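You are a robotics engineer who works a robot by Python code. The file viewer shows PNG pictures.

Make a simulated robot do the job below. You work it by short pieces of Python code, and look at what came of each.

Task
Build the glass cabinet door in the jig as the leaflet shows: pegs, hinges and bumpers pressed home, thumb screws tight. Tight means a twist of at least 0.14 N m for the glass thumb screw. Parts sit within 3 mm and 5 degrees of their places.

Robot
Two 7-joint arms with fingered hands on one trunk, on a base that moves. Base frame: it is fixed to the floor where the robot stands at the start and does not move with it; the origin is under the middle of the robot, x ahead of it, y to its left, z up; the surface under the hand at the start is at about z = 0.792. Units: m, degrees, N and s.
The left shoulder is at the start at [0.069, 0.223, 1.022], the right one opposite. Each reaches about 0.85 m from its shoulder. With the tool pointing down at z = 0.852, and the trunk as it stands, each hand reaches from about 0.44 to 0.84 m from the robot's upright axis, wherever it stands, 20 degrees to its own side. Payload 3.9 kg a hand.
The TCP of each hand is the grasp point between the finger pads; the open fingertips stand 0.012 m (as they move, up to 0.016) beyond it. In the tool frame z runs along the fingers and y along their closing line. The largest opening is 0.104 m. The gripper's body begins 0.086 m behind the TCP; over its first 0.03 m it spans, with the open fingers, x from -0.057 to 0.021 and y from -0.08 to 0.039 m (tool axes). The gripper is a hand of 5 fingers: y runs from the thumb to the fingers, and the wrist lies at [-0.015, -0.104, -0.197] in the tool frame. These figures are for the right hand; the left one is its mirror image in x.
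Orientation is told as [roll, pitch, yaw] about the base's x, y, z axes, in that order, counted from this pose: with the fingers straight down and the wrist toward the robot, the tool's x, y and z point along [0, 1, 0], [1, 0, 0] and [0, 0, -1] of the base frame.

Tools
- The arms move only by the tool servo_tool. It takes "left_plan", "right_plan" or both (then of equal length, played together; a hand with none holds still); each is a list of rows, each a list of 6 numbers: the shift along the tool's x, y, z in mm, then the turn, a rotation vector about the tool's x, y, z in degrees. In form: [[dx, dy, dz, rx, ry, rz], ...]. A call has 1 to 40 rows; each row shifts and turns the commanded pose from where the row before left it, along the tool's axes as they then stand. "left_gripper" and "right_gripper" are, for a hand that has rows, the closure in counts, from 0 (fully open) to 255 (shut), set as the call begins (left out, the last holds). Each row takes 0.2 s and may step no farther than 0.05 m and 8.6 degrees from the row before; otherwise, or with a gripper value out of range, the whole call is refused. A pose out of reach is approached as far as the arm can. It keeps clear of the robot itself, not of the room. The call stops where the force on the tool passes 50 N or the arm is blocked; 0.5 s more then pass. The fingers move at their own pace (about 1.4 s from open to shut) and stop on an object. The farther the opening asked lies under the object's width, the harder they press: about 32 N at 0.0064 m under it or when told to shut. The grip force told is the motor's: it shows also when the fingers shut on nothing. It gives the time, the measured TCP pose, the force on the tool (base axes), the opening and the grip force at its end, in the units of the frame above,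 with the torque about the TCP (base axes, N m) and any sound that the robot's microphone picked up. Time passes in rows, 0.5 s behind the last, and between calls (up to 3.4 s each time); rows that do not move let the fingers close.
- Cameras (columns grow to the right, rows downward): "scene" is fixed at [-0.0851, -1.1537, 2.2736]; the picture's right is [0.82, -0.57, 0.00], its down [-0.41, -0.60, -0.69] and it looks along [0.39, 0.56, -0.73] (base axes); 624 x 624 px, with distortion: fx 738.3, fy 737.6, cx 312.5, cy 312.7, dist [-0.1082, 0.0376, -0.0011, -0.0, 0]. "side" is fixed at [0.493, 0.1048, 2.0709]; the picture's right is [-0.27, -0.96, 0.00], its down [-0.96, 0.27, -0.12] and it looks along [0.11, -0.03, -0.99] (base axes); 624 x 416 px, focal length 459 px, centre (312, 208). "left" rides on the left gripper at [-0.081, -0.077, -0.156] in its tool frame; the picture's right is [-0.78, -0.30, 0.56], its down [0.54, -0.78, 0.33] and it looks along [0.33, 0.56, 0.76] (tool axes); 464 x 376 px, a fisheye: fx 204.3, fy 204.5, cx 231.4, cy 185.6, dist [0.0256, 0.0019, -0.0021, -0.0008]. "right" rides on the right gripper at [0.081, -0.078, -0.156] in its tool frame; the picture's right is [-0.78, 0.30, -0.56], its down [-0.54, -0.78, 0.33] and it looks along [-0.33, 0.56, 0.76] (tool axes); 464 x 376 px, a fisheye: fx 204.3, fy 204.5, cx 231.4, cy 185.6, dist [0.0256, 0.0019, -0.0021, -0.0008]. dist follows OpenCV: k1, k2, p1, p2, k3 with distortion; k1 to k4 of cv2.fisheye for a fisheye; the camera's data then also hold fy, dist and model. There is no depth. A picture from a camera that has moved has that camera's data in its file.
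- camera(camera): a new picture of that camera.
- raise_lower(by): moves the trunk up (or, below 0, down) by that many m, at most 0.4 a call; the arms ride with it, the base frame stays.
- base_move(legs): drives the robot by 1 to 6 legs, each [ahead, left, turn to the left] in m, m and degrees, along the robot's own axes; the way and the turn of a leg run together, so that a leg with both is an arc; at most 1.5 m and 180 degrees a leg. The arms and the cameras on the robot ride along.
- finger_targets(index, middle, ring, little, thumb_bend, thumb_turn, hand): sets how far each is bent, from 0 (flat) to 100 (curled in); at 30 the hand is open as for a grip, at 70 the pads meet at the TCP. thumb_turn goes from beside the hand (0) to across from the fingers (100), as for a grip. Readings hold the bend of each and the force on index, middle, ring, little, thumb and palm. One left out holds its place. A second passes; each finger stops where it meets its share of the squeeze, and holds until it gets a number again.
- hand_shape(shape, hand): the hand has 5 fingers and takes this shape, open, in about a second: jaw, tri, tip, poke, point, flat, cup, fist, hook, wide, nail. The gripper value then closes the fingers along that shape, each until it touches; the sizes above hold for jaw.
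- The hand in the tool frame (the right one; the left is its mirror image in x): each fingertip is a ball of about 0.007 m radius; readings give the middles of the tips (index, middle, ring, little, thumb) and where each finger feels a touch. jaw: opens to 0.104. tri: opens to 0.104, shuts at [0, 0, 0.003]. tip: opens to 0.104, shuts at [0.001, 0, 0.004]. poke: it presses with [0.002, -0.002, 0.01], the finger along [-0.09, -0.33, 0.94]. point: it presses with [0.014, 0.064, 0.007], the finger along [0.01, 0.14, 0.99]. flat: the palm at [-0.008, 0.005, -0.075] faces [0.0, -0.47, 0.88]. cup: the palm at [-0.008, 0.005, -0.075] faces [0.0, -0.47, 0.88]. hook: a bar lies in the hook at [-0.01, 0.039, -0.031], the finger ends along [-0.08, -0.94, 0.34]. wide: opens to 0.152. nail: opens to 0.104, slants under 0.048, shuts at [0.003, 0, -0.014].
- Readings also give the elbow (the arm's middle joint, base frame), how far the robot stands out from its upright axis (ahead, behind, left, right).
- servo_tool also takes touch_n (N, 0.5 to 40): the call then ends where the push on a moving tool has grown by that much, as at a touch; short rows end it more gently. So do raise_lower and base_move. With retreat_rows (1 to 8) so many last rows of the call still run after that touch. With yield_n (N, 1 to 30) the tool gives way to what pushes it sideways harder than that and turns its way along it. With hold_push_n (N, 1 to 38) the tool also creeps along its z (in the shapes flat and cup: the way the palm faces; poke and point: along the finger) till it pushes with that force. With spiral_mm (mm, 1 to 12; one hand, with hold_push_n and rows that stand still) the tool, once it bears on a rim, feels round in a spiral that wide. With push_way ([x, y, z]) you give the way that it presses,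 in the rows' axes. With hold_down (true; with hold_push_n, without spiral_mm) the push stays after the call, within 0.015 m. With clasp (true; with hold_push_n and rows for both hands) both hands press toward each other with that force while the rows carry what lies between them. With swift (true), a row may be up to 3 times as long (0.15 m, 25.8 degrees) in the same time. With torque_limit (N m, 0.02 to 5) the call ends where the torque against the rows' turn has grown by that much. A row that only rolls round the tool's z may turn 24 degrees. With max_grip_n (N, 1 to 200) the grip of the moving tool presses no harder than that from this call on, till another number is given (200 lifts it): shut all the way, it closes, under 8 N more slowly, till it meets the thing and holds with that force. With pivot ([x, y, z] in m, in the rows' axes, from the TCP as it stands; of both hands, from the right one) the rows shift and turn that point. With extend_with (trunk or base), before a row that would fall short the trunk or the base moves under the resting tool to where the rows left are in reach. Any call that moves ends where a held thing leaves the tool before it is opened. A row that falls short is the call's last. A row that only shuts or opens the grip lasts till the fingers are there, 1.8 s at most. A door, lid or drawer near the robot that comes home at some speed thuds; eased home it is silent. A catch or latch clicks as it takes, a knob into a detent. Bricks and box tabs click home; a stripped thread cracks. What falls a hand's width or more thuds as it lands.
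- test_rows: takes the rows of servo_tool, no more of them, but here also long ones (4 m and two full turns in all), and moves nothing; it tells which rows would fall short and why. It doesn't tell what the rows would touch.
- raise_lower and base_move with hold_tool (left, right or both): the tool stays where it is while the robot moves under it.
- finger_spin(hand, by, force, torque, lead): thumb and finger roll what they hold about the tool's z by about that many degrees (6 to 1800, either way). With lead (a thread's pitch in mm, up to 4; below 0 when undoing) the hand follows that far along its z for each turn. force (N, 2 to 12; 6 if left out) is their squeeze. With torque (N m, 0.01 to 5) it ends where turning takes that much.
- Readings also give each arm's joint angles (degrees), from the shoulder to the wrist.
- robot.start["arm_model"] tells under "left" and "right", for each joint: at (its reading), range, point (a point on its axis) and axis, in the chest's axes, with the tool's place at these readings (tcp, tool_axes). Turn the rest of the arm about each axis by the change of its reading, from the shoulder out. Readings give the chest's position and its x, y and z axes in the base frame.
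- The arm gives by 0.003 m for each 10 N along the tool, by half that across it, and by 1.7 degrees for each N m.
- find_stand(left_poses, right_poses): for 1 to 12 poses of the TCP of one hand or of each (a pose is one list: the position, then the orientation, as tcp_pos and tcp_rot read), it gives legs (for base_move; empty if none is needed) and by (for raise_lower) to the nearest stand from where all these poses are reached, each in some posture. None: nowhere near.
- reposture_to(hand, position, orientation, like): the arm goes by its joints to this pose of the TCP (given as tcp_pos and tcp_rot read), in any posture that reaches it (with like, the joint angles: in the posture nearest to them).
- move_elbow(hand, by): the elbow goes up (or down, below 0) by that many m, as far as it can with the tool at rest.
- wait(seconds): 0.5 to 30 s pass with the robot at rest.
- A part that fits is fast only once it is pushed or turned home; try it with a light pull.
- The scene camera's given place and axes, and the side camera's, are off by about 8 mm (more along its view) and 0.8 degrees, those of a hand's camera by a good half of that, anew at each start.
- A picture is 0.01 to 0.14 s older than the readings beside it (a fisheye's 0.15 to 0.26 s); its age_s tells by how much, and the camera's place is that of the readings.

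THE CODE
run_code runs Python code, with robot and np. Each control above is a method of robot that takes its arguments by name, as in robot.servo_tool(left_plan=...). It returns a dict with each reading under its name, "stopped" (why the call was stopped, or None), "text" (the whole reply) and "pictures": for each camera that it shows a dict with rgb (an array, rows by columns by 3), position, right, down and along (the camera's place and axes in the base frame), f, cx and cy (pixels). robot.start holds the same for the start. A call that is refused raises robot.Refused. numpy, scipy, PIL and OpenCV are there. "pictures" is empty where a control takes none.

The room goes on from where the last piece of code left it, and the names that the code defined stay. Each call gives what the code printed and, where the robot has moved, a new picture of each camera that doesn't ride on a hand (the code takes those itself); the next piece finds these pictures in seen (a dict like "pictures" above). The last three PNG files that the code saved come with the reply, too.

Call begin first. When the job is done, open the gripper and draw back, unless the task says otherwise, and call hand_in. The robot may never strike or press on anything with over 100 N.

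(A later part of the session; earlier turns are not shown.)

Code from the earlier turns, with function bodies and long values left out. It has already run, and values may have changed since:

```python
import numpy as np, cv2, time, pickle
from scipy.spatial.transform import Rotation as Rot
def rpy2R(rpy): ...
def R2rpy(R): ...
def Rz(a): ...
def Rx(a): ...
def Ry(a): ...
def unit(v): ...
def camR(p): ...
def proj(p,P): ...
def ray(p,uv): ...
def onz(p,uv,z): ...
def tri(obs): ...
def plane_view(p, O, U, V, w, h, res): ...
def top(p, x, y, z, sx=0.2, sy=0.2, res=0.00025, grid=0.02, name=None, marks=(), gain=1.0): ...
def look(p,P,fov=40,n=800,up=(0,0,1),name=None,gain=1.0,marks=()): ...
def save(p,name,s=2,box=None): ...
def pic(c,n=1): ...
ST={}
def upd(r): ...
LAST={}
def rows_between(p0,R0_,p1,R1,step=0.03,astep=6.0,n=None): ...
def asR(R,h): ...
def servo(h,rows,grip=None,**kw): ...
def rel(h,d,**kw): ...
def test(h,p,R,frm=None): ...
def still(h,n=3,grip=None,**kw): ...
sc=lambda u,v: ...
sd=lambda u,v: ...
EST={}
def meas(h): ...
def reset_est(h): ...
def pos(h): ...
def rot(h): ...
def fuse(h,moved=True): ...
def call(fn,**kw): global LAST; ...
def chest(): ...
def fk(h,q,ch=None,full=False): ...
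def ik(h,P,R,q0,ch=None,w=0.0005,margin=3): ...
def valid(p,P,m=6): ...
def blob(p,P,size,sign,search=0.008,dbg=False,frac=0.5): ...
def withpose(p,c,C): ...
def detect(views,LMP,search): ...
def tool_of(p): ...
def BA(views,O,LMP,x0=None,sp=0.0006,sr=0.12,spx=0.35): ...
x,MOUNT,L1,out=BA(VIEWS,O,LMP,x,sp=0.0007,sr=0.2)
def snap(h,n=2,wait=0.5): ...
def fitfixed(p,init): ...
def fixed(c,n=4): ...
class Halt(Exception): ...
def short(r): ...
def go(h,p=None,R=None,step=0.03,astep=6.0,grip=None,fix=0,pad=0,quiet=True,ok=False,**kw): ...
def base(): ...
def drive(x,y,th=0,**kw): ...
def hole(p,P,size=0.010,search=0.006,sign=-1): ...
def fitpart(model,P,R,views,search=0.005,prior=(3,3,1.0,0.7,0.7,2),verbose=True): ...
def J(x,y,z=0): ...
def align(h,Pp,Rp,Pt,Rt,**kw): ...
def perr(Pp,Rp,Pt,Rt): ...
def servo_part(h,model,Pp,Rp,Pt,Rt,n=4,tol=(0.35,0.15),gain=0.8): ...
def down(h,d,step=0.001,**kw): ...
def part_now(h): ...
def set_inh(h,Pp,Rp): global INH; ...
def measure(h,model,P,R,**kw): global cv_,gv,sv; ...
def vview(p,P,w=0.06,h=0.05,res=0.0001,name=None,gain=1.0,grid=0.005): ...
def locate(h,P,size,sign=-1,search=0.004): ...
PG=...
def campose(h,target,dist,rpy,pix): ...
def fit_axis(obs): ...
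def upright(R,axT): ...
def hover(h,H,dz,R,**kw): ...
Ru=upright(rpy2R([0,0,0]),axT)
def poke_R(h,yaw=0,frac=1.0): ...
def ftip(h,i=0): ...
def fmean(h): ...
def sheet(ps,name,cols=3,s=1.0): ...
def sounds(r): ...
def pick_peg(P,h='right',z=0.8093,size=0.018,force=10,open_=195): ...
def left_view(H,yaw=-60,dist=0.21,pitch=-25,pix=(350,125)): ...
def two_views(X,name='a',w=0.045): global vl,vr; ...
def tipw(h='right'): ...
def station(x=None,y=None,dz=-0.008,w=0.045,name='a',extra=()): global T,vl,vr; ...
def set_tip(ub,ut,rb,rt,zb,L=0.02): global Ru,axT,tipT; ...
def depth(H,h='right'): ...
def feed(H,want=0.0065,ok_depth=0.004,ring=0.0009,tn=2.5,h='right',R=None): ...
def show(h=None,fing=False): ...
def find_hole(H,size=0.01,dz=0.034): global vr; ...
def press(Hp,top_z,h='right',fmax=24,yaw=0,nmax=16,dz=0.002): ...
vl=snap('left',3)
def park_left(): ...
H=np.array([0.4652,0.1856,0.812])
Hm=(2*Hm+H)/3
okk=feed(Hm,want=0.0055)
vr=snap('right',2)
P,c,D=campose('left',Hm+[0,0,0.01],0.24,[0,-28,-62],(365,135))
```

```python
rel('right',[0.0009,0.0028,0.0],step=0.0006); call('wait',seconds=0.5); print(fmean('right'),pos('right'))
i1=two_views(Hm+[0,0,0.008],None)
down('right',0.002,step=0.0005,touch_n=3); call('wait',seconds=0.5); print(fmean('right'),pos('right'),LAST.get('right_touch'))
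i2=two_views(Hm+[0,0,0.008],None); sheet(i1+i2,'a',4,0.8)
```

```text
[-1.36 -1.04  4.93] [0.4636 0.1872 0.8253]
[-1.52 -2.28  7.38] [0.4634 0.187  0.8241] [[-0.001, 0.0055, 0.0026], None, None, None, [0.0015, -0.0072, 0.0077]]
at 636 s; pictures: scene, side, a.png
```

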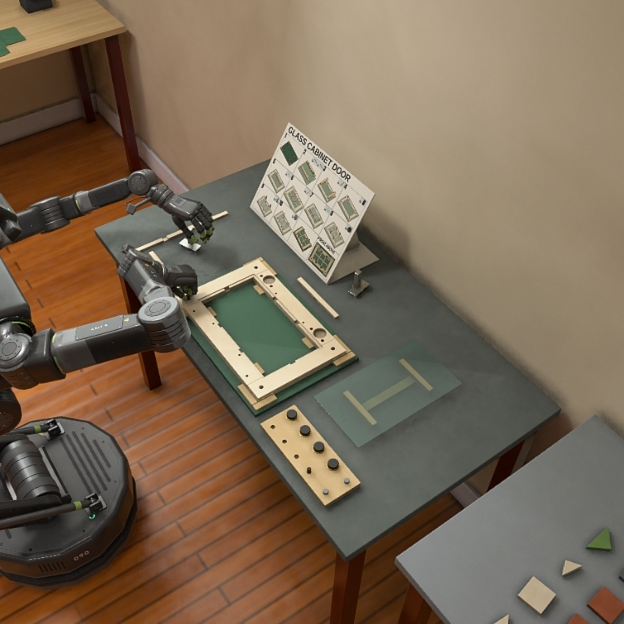

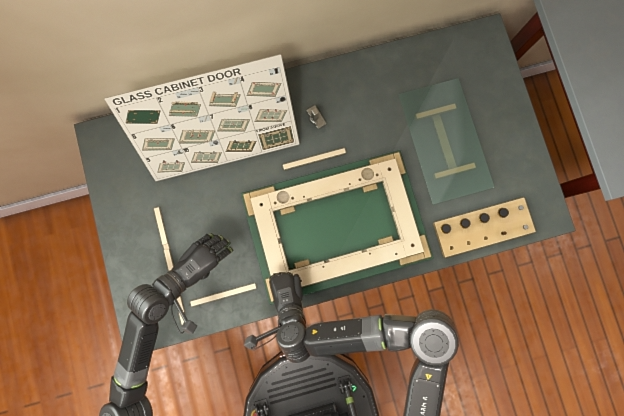

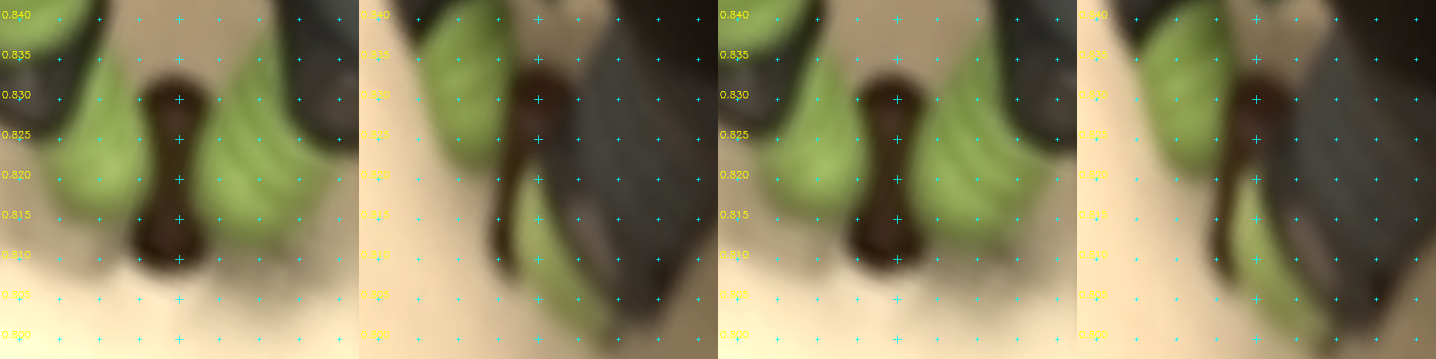

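```python
servo('right',rows_between(np.zeros(3),rot('right'),[0,0,0.004],rot('right'),0.001)); reset_est('right'); call('wait',seconds=0.5); print(fmean('right'),pos('right'))
rel('right',[0.0002,0.002,0.0],step=0.0005); call('wait',seconds=0.5); print(fmean('right'),pos('right'),LAST.get('right_touch'))
i2=two_views(Hm+[0,0,0.008])
```

```text
[-0.15  0.23  1.27] [0.4626 0.1873 0.8256]
[-0.61 -0.61  0.26] [0.4627 0.1892 0.826 ] [[0.0005, 0.0059, 0.0043], None, None, None, [-0.0004, -0.0036, 0.0037]]
at 640 s; pictures: scene, side, a.png
```

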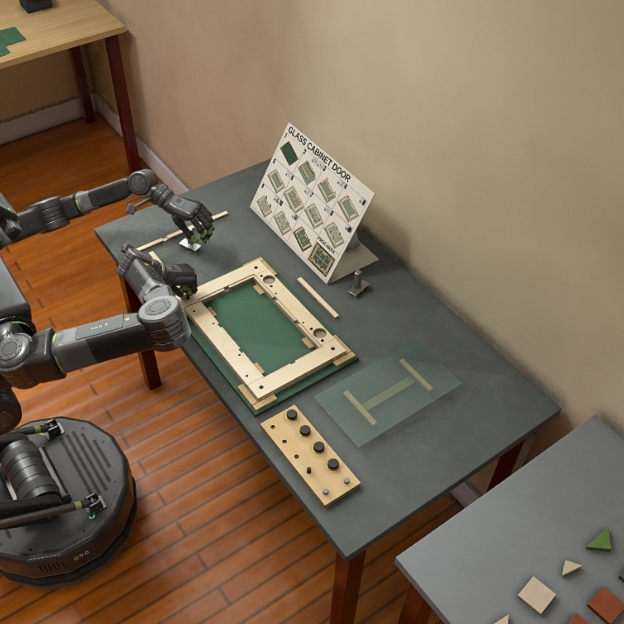

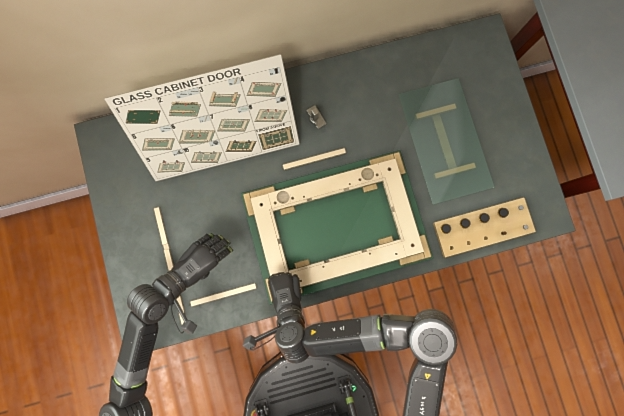

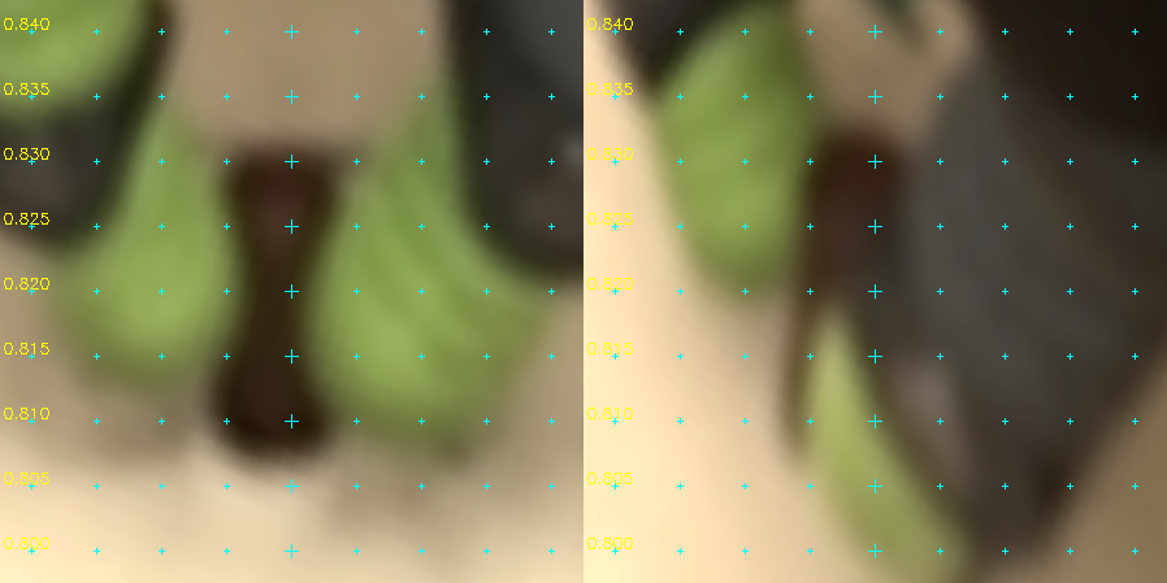

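```python
still('right',3,grip=222); show('right',True)
i2=two_views(Hm+[0,0,0.008])
```

```text
right p=[0.4635, 0.1892, 0.8265] r=[-2.5, -7.4, 0.1] F=[-0.2, -0.5, 1.3] T=[0.01, -0.03, 0.0] w=0.0106 g=0.0
   ff=[0.0, 0.1, 0.0, 0.0, 1.9, 0.0] tips=[[0.0007, 0.0139, 0.0042], [-0.0079, -0.0027, -0.0564], [-0.0245, -0.0046, -0.0646], [-0.0371, -0.0058, -0.0695], [0.001, -0.0129, 0.0029]] touch=[None, None, None, None, [0.0046, -0.0179, 0.0117]]
at 642 s; pictures: scene, side, a.png
```

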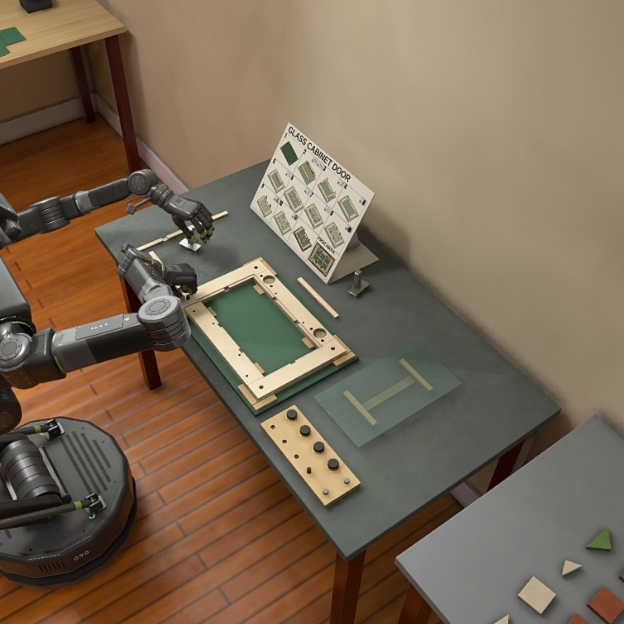

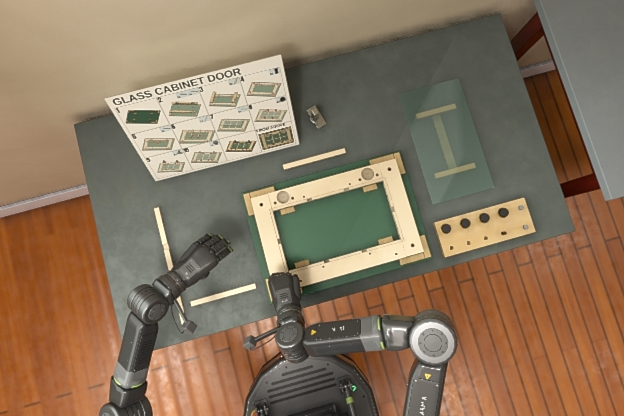

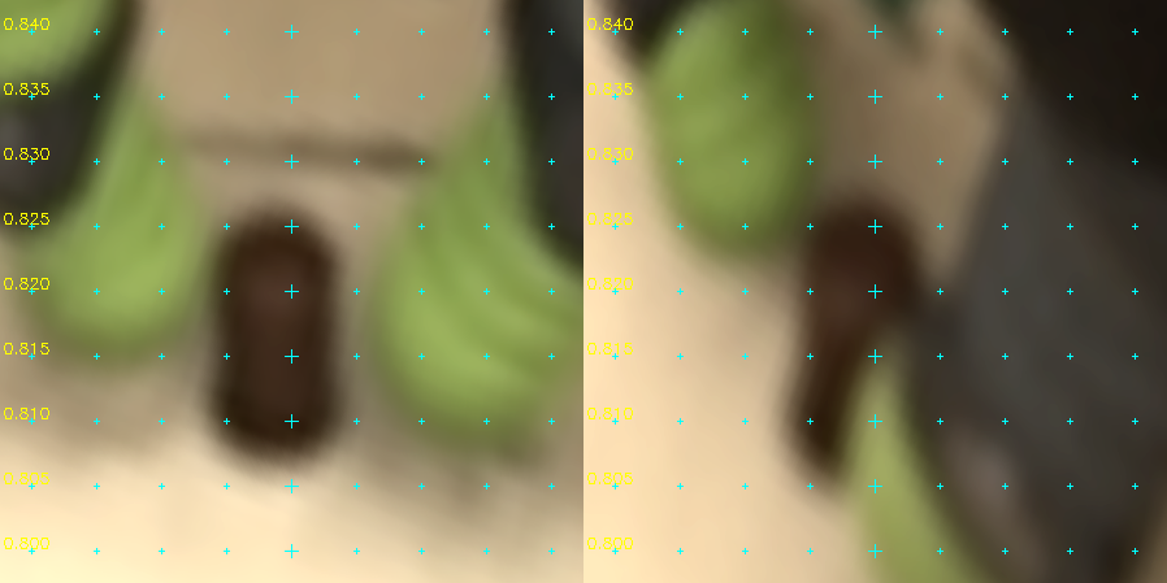

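```python
rel('right',[0,0,0.01],step=0.003); still('right',2,grip=205); rel('right',[0,0,0.03],step=0.008)
go('right',[0.52,0.13,0.87],[0,0,0])
vr=snap('right',3); vl=snap('left',3); sv=fixed('side')
sheet([top(vr,0.476,0.175,0.812,0.09,0.09,0.0002,0.02),top(vl,0.476,0.175,0.812,0.09,0.09,0.0002,0.02),top(sv,0.676,0.175,0.812,0.09,0.09,0.0002,0.02)],'a')
for v in (vr,vl,sv): print(hole(v,J(-0.12,0.135,0.02),0.006),hole(v,J(0.11,0.185,0.02)),hole(v,J(0.104,0.147,0.02),0.008),hole(v,J(-0.11,0.187,0.025),0.016))
```

```text
[0.4558 0.1374 0.812 ] [0.6858 0.1885 0.812 ] [0.6807 0.1505 0.812 ] [0.4658 0.1887 0.817 ]
[0.4558 0.1358 0.812 ] [0.6859 0.1861 0.812 ] [0.6809 0.1478 0.812 ] [0.4659 0.1873 0.817 ]
None [0.6854 0.1859 0.812 ] [0.6798 0.148  0.812 ] [0.4655 0.1869 0.817 ]
at 648 s; pictures: scene, side, a.png
```

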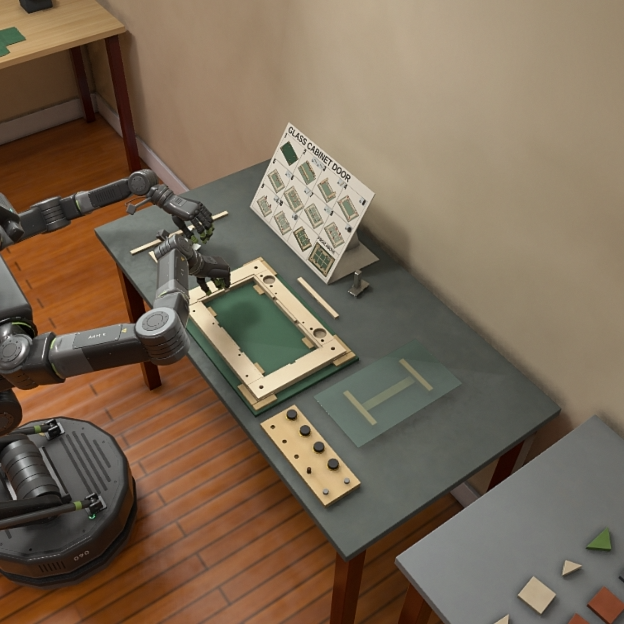

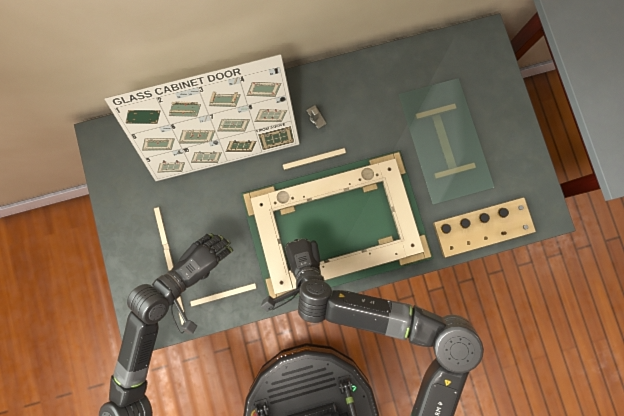

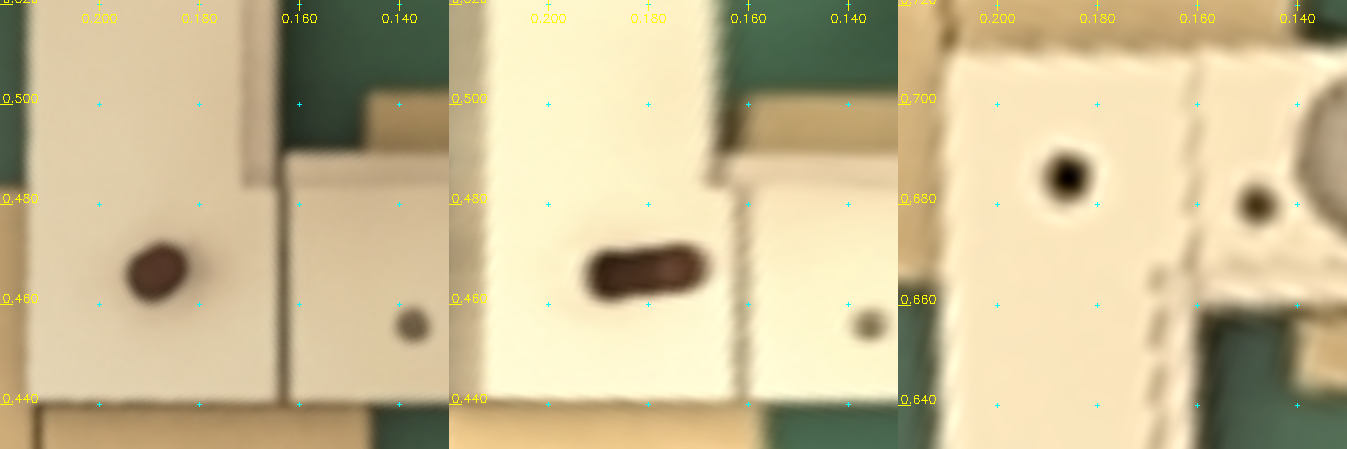

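```python
park_left()
go('right',[0.515,0.228,0.86],[0,0,0],grip=225)
go('right',[0.515,0.228,0.8105],[0,0,0],step=0.006,touch_n=3)
r=rel('right',[0,-0.013,0],step=0.0005,touch_n=2.5,ok=True)
rel('right',[0,0.005,0],step=0.003); rel('right',[0,0,0.05])
go('right',[0.52,0.13,0.87],[0,0,0])
vr=snap('right',3); sv=fixed('side')
sheet([top(vr,0.476,0.175,0.812,0.09,0.09,0.0002,0.02),top(vr,0.676,0.175,0.812,0.09,0.09,0.0002,0.02),top(sv,0.676,0.175,0.812,0.09,0.09,0.0002,0.02)],'a')
for v in (vr,sv): print(hole(v,J(-0.12,0.135,0.02),0.006),hole(v,J(0.11,0.185,0.02)),hole(v,J(0.104,0.147,0.02),0.008),hole(v,J(-0.11,0.187,0.025),0.016))
```

```text
[0.4551 0.1347 0.812 ] [0.6845 0.1863 0.812 ] [0.6795 0.1482 0.812 ] [0.4647 0.1843 0.817 ]
None [0.6855 0.1859 0.812 ] [0.6798 0.148  0.812 ] [0.4656 0.1849 0.817 ]
at 664 s; pictures: scene, side, a.png
```

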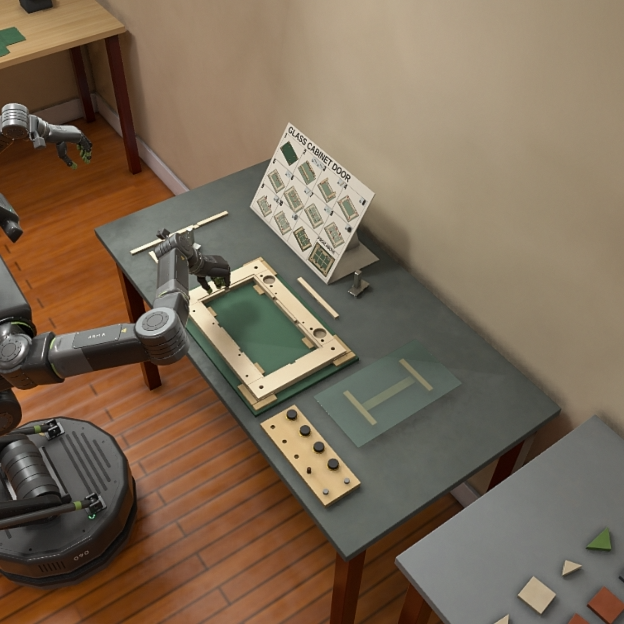

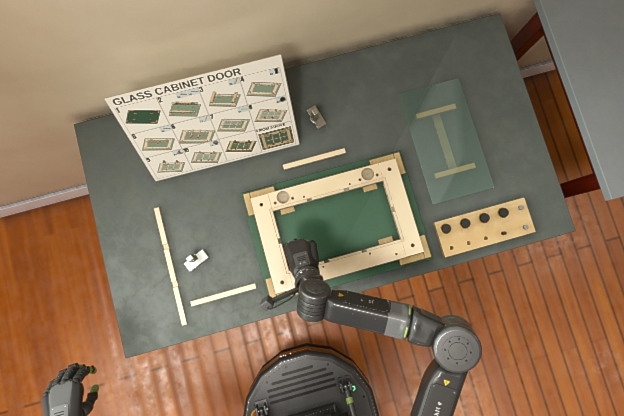

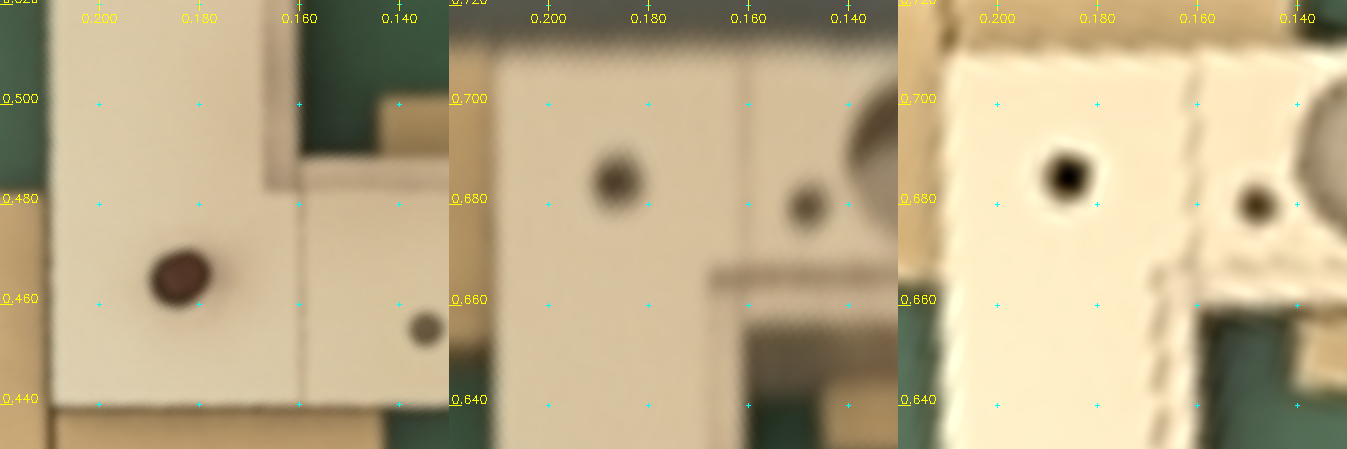

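```python
FUSE={'left':True,'right':True}
def call(fn,**kw):
    global LAST
    r=getattr(robot,fn)(**kw); LAST=r; upd(r)
    for h in ('left','right'):
        if fn=='servo_tool':
            rows=kw.get(h+'_plan')
            if rows is None:
                if FUSE[h]: fuse(h,False)
                continue
            e=EST[h]; A=np.array(rows,float)
            if any(k in kw for k in('hold_push_n','yield_n','pivot')) or short(r): reset_est(h); continue
            if r['stopped']:
                d=e[1]@A[:,:3].sum(0)/1000
                if np.abs(A[:,3:]).sum()<0.3 and np.linalg.norm(d)>1e-5 and 'row\'s line' in r['stopped']:
                    u=unit(d); e[0]=e[0]+u*np.clip((meas(h)[0]-e[0])@u,-0.001,np.linalg.norm(d)+0.001)
                    if np.linalg.norm(e[0]-meas(h)[0])>0.005: reset_est(h)
                else: reset_est(h)
                continue
            for w in A:
                e[0]=e[0]+e[1]@w[:3]/1000; e[1]=e[1]@Rot.from_rotvec(np.radians(w[3:])).as_matrix()
            if FUSE[h]: fuse(h,bool(np.abs(A).max()>0))
            elif np.linalg.norm(e[0]-meas(h)[0])>0.008: reset_est(h)
        elif fn in('hand_shape','finger_targets','wait'):
            if FUSE[h]: fuse(h,False)
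        else: reset_est(h)
    return r
def snap(h,n=2,wait=0.5):
    if wait: call('wait',seconds=wait)
    p=pic(h,n); P,R=pos(h),rot(h)
    if np.linalg.norm(P-meas(h)[0])>0.003: P,R=meas(h)
    q=withpose(p,P+R@MOUNT[h][0],R@MOUNT[h][1]); q['tcp']=P; q['R']=R; q['h']=h
    return q
Hm=np.array([0.4655,0.1849,0.812])
press(Hm,0.822)
vr=snap('right',3); look(vr,Hm,14,400,name='a')
```

```text
first touch, top z 0.813281330753683
[(0.8, 0.8192), (7.1, 0.8193), (10.2, 0.8201), (13.2, 0.818), (16.6, 0.8192), (16.8, 0.8181), (19.3, 0.8173), (22.9, 0.8178), (25.1, 0.8174)] [0.4571 0.1891 0.8174] [[-0.0014, 0.0028, 0.006], None, None, None, None]
at 692 s; pictures: scene, side, a.png
```

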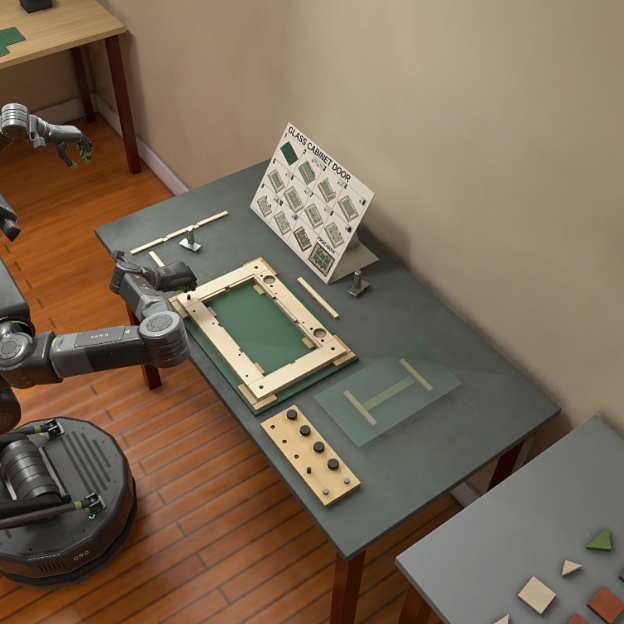

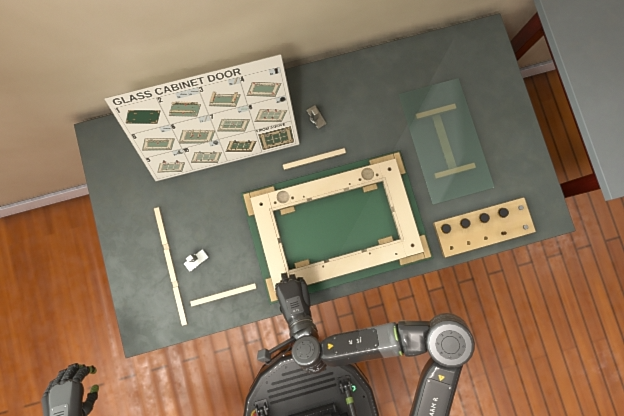

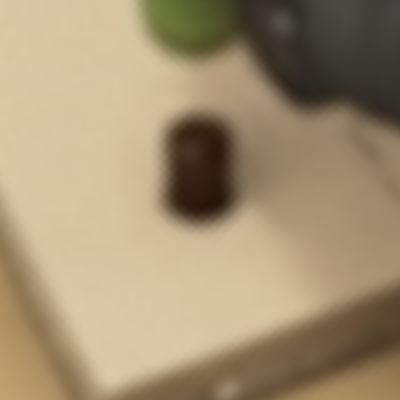

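```python
print(ST['right_fingertips'][0],ST['right_bend'],pos('right'),meas('right')[0],R2rpy(rot('right')),ftip('right'))
print(hole(vr,[0.4655,0.1849,0.817],0.016))
call('hand_shape',shape='poke',hand='right'); print(ST['right_fingertips'][0],ST['right_bend'])
```

```text
[0.0024, -0.0008, 0.0034] [71.0, 93.0, 95.0, 96.0, 100.0, 100.0] [0.4606 0.1844 0.8552] [0.4608 0.1865 0.8565] [  5.7    -19.2     -0.7519] [0.4611 0.1892 0.8533]
[0.4663 0.184  0.817 ]
[0.0024, -0.0008, 0.0034] [71.0, 93.0, 95.0, 96.0, 100.0, 100.0]
at 693 s; pictures: scene, side
```

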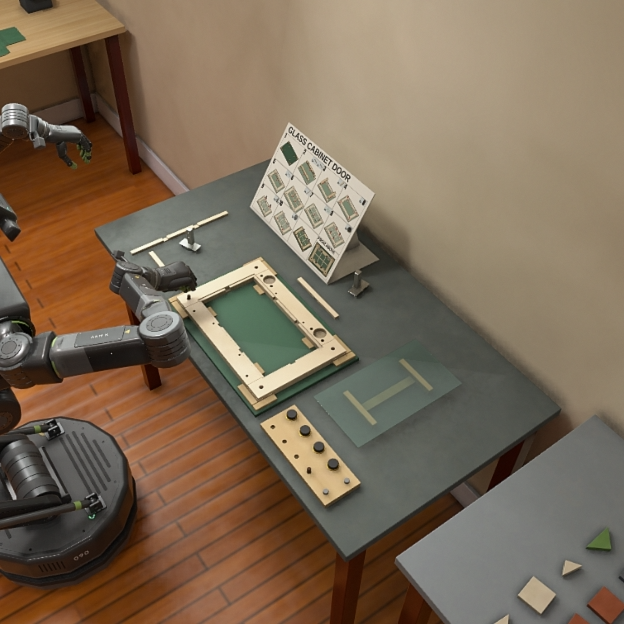

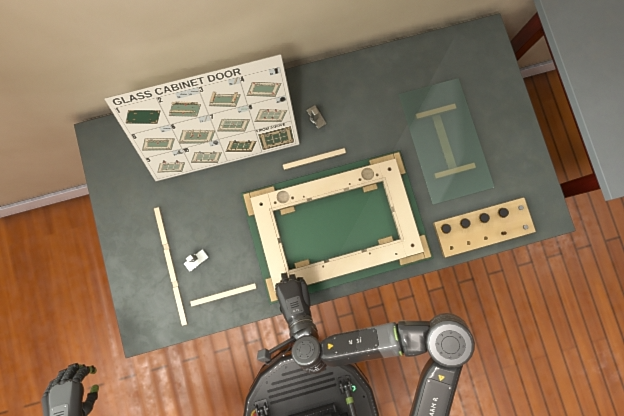

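```python
def settle(h,n=3):
    # re-estimate the commanded pose from several fresh readings
    reset_est(h)
    for i in range(n): servo(h,[[0,0,-2.0*(-1)**i,0,0,0]])
def press(Hp,top_z,h='right',fmax=24,yaw=0,nmax=16,dz=0.002,tol=0.004,frac=1.0):
    if ST[h+'_shape']!='poke': call('hand_shape',shape='poke',hand=h)
    Rk=poke_R(h,yaw,frac); tipc=np.array(ST[h+'_fingertips'][0])
    P=np.array([Hp[0],Hp[1],top_z])
    go(h,P+[0,0,0.007+0.025]-Rk@tipc,Rk,step=0.015); settle(h,2)
    tipc=np.array(ST[h+'_fingertips'][0])
    go(h,P+[0,0,0.007+0.006]-Rk@tipc,Rk,step=0.006,touch_n=3); print('tip over',ftip(h),tipc)
    r=servo(h,rows_between(np.zeros(3),rot(h),[0,0,-0.006-tol-0.002],rot(h),0.001),touch_n=1.8); z1=ftip(h)[2]-0.007; print('first touch, top z',round(z1,4),fmean(h),bool(r['stopped']))
    if not r['stopped'] or z1<top_z-tol:
        rel(h,[0,0,0.04],step=0.005); raise Halt('missed')
    log=[]; heard=[]; x0=ftip(h)
    for i in range(nmax):
        r=servo(h,rows_between(np.zeros(3),rot(h),[0,0,-dz],rot(h),0.0005)+[[0]*6]*2); F=fmean(h)
        log.append((round(float(F[2]),1),round(float(ftip(h)[2]),4))); s=sounds(r)
        if s: heard+=s; log.append(s[0][1])
        if F[2]>fmax or r['stopped'] or np.linalg.norm((ftip(h)-x0)[:2])>0.006: break
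    print(log,ftip(h),LAST.get(h+'_touch'))
    rel(h,[0,0,0.022],step=0.004); rel(h,[0,0,0.03]); settle(h,2); return heard
press([0.4657,0.1849,0.812],0.822)
vr=snap('right',3); look(vr,Hm,14,400,name='a')
```

```text
tip over [0.4653 0.1837 0.8348] [ 0.0024 -0.0008  0.0034]
first touch, top z 0.8219 [-0.2 -0.8  0.8] True
[(2.9, 0.8287), (5.1, 0.8255), (6.7, 0.8244), (8.1, 0.8239), (10.4, 0.8229), (14.2, 0.8213), (16.0, 0.8208), (17.8, 0.8212), (15.6, 0.8177), 'snap', (20.2, 0.8175), (21.4, 0.8163), (23.9, 0.8161), (27.3, 0.8161)] [0.4693 0.1888 0.8161] [[0.0009, 0.0007, 0.0068], None, None, None, None]
at 721 s; pictures: scene, side, a.png
```

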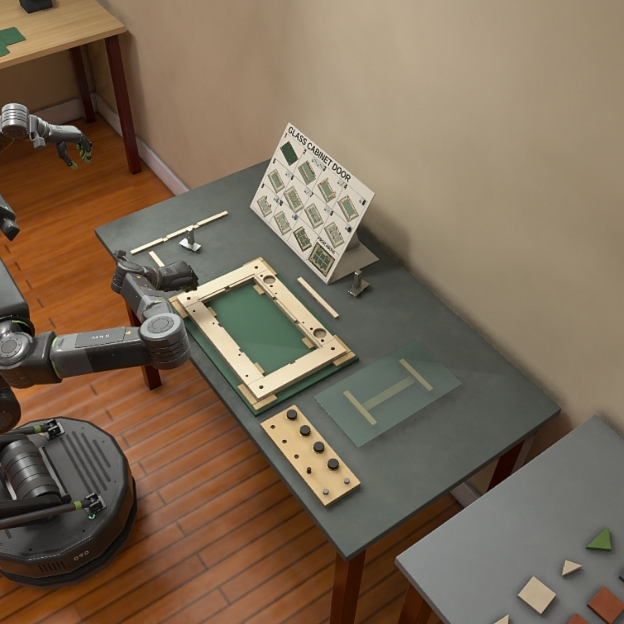

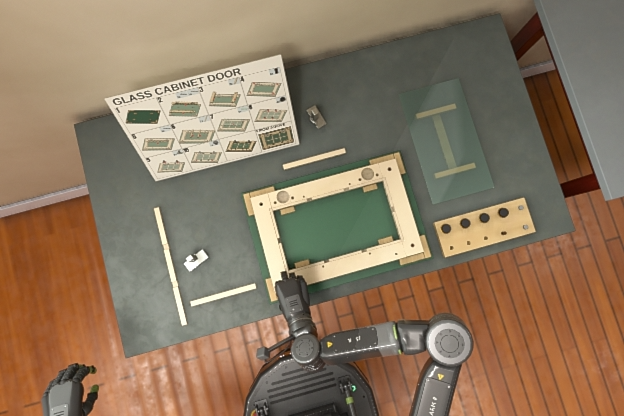

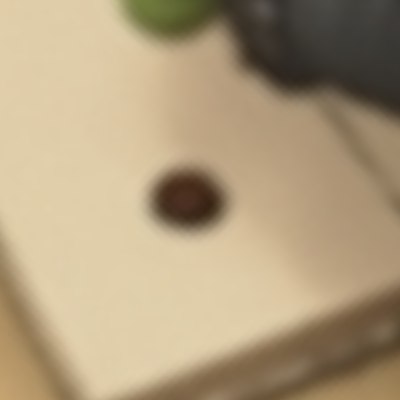

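```python
go('right',[0.47,0.0,0.92],[0,0,0])
drive(-0.06,-0.10)
pick_peg(PG[3],z=0.8098)
drive(0.0,0.05)
station()
```

```text
base [-0.0604 -0.0907 -0.1   ] [-0.0255, -0.092, 1.028] None
seen [ 0.4327 -0.4408  0.802 ] known [ 0.432 -0.44   0.802]
[ 0.4323 -0.4411  0.8101] 0.0051 4.4 [[0.0019, 0.0038, 0.0059], None, None, None, [0.002, -0.0059, 0.0024]]
0.0051 4.4 [0.001, 0.0078, 0.0047] [0.0001, -0.0109, 0.0036] [[0.0019, 0.0049, 0.0039], None, None, None, [0.0015, -0.0059, 0.0031]]
base [0.0024 0.0467 0.3   ] [0.0343, 0.0478, 1.0297] None
[0.5724 0.0071 0.9299]
at 753 s; pictures: scene, side, a.png
```

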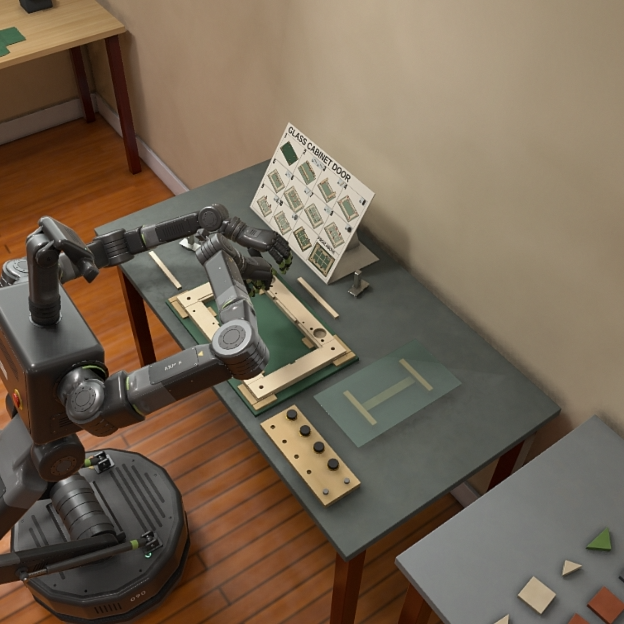

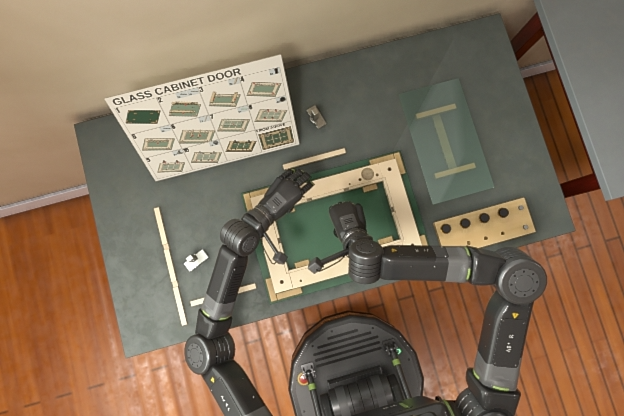

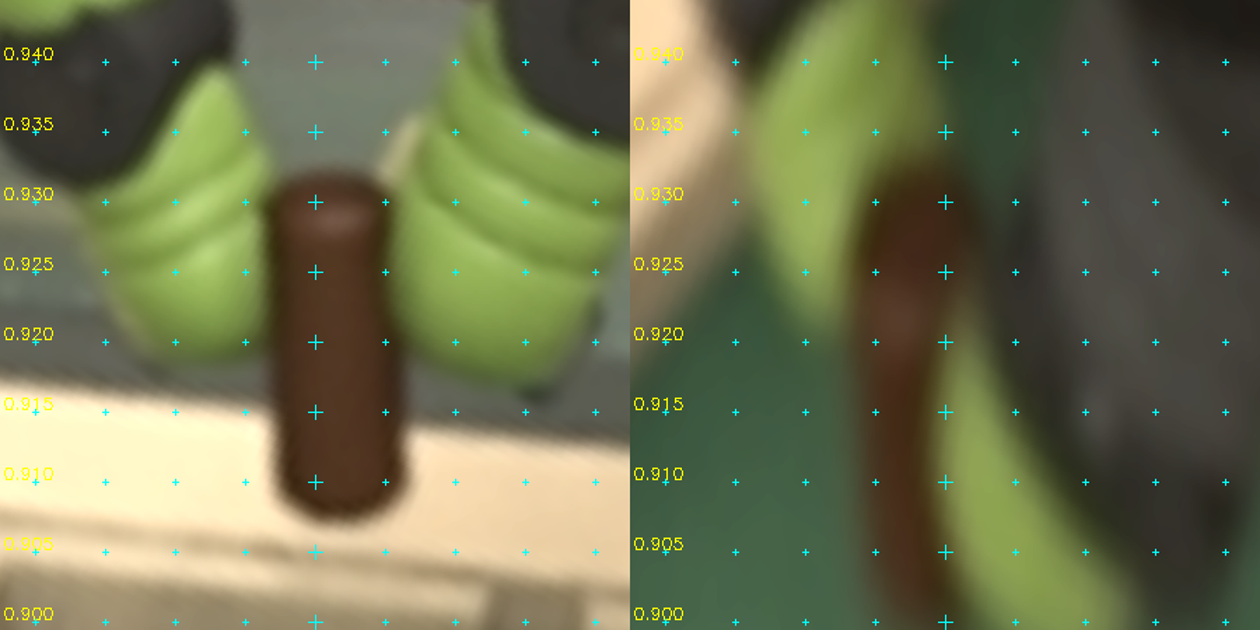

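```python
set_tip(1.4,0.5,-1.2,-2.0,-0.0208)
Ru=Rz(35)@Ru
park_left()
drive(0.02,0.22); 
H=np.array([0.6855,0.186,0.812])
hover('right',H,0.08,Ru,step=0.02)
P,c,D=campose('left',H+[0,0,0.01],0.23,[0,-30,-27],(365,135)); print(P,c,D); P[2]=max(P[2],0.875)
go('left',[P[0]-0.03,P[1]+0.05,0.98],[0,-30,-27]); go('left',P,None,touch_n=5)
hover('right',H,0.034,Ru,step=0.01); FUSE['right']=False
vr=snap('right',3); vl=snap('left',3,0); Hm=hole(vr,H,0.01,0.004); Hl=hole(vl,H,0.01,0.004); print(Hm,Hl)
hover('right',Hm,0.003,Ru,step=0.006,touch_n=2)
def both(Hl,Hm,dz=0.008,name='a',w=0.045):
    global vl,vr
    vl=snap('left',3); vr=snap('right',3,0)
    ims=[vview(vl,Hl+[0,0,dz],w,w,res=w/450,gain=1.1),vview(vr,Hm+[0,0,dz],w,w,res=w/450,gain=1.3)]
    for v in (vl,vr):
        d=Hm-v['position']; d[2]=0; print('U',np.cross(unit(d),[0,0,1])[:2])
    if name: sheet(ims,name,2,1.4)
    return ims
both(Hl,Hm);
```

```text
tip [ 0.0038 -0.0023  0.0208] [ 0.7993 -2.4143 -0.0168]
base [0.021  0.2213 0.1   ] [0.0536, 0.2205, 1.0285] None
[0.7153 0.3431 0.8477] [0.5567 0.3346 0.9413] [ 0.5601 -0.6459 -0.5187]
[0.6867 0.1862 0.812 ] [0.6857 0.1862 0.812 ]
U [-0.7517 -0.6595]
U [-0.0713 -0.9975]
at 773 s; pictures: scene, side, a.png
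```

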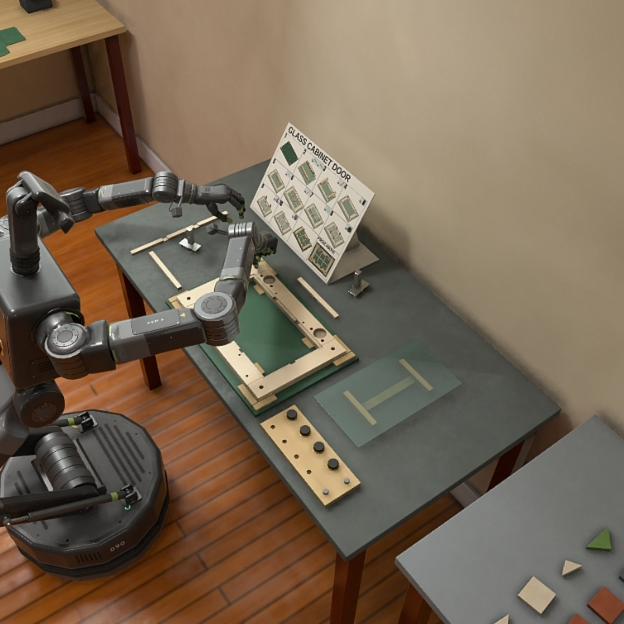

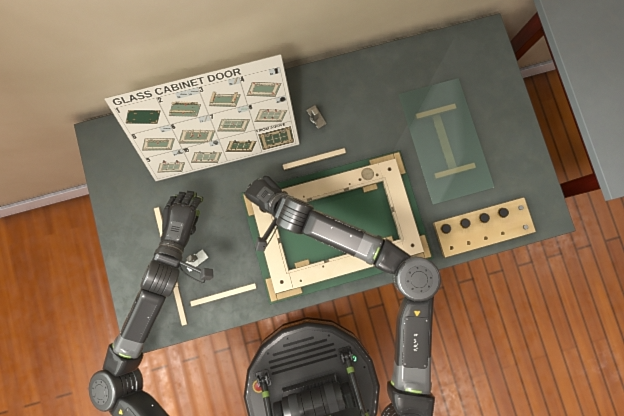

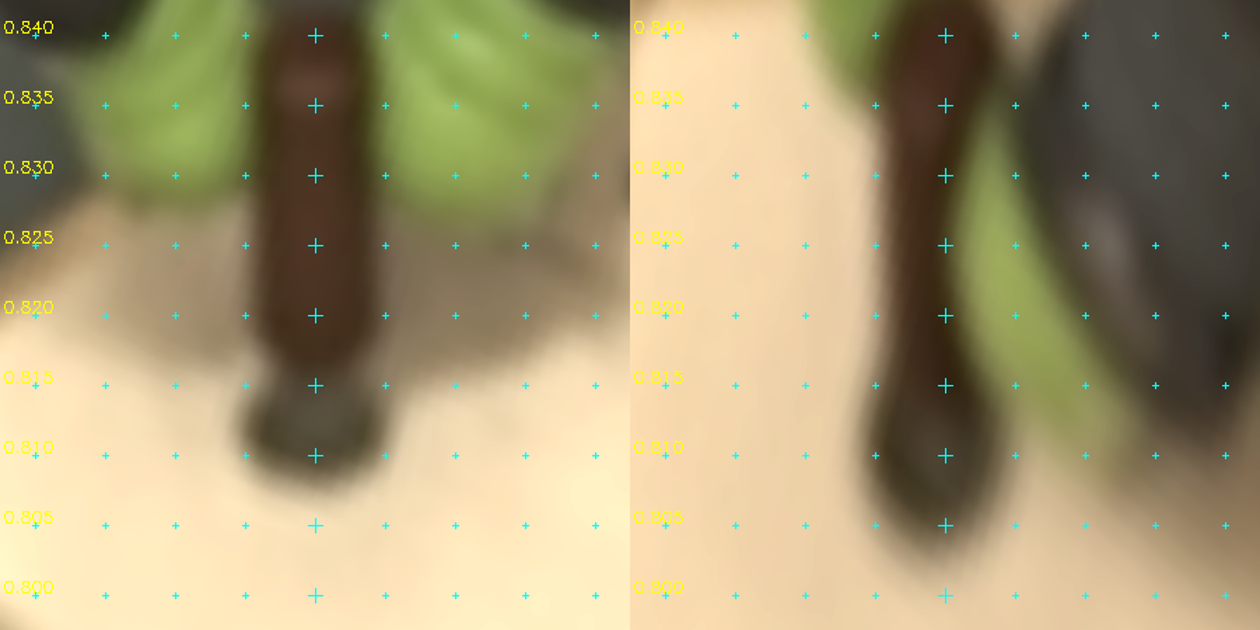

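```python
print(pos('right'),meas('right')[0],tipw(),ST['right_fingertips'][0],ST['right_fingertips'][4]); print(pos('left'),meas('left')[0],vl['tcp'],vr['tcp'],vl['position']); print(ST['chest position'])
```

```text
[0.6902 0.1837 0.8358] [0.6897 0.1827 0.8365] [0.6867 0.1862 0.815 ] [0.0018, 0.0083, 0.0045] [0.0004, -0.0114, 0.0025]
[0.7153 0.3432 0.8748] [0.7161 0.344  0.8753] [0.7153 0.3432 0.8748] [0.6902 0.1837 0.8358] [0.5566 0.3345 0.9683]
[0.0555, 0.2196, 1.0303]
at 773 s; pictures: none, as the robot has not moved
```

```python
rel('right',[-0.0012,0.0014,-0.001],step=0.001)
both(Hl,Hm);
```

```text
U [-0.7517 -0.6595]
U [-0.083  -0.9966]
at 775 s; pictures: scene, side, a.png
```

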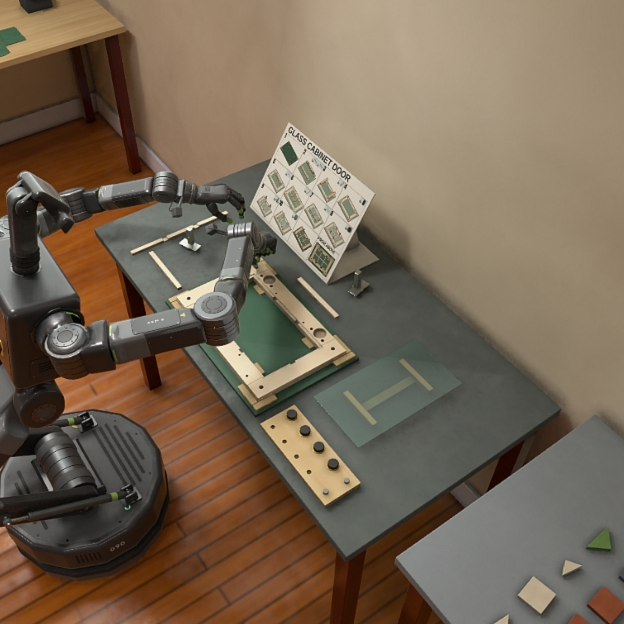

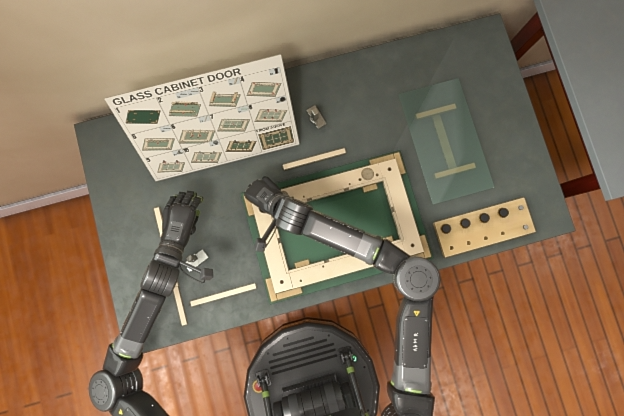

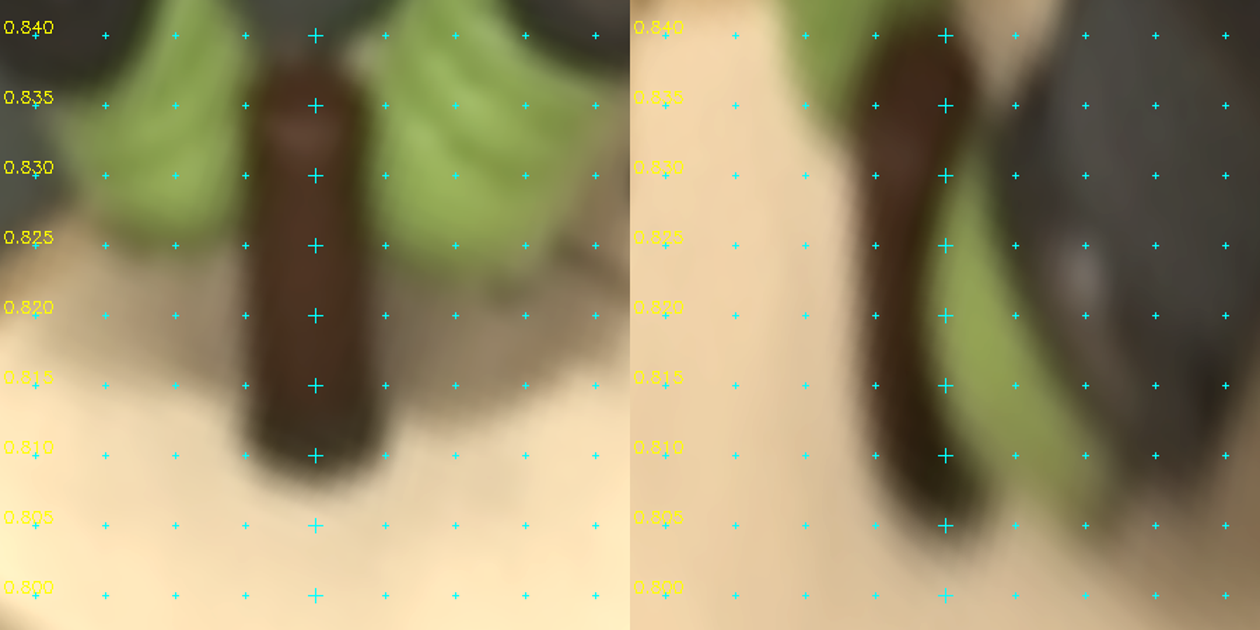

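```python
rel('right',[0.0003,-0.0006,-0.0005],step=0.001)
down('right',0.0085,step=0.0006,touch_n=2.5); call('wait',seconds=0.5); print(depth(Hm),fmean('right'))
both(Hl,Hm);
```

```text
0.007000000000000672 [ 0.34 -0.84  0.2 ]
U [-0.7517 -0.6595]
U [-0.0779 -0.997 ]
at 780 s; pictures: scene, side, a.png
```

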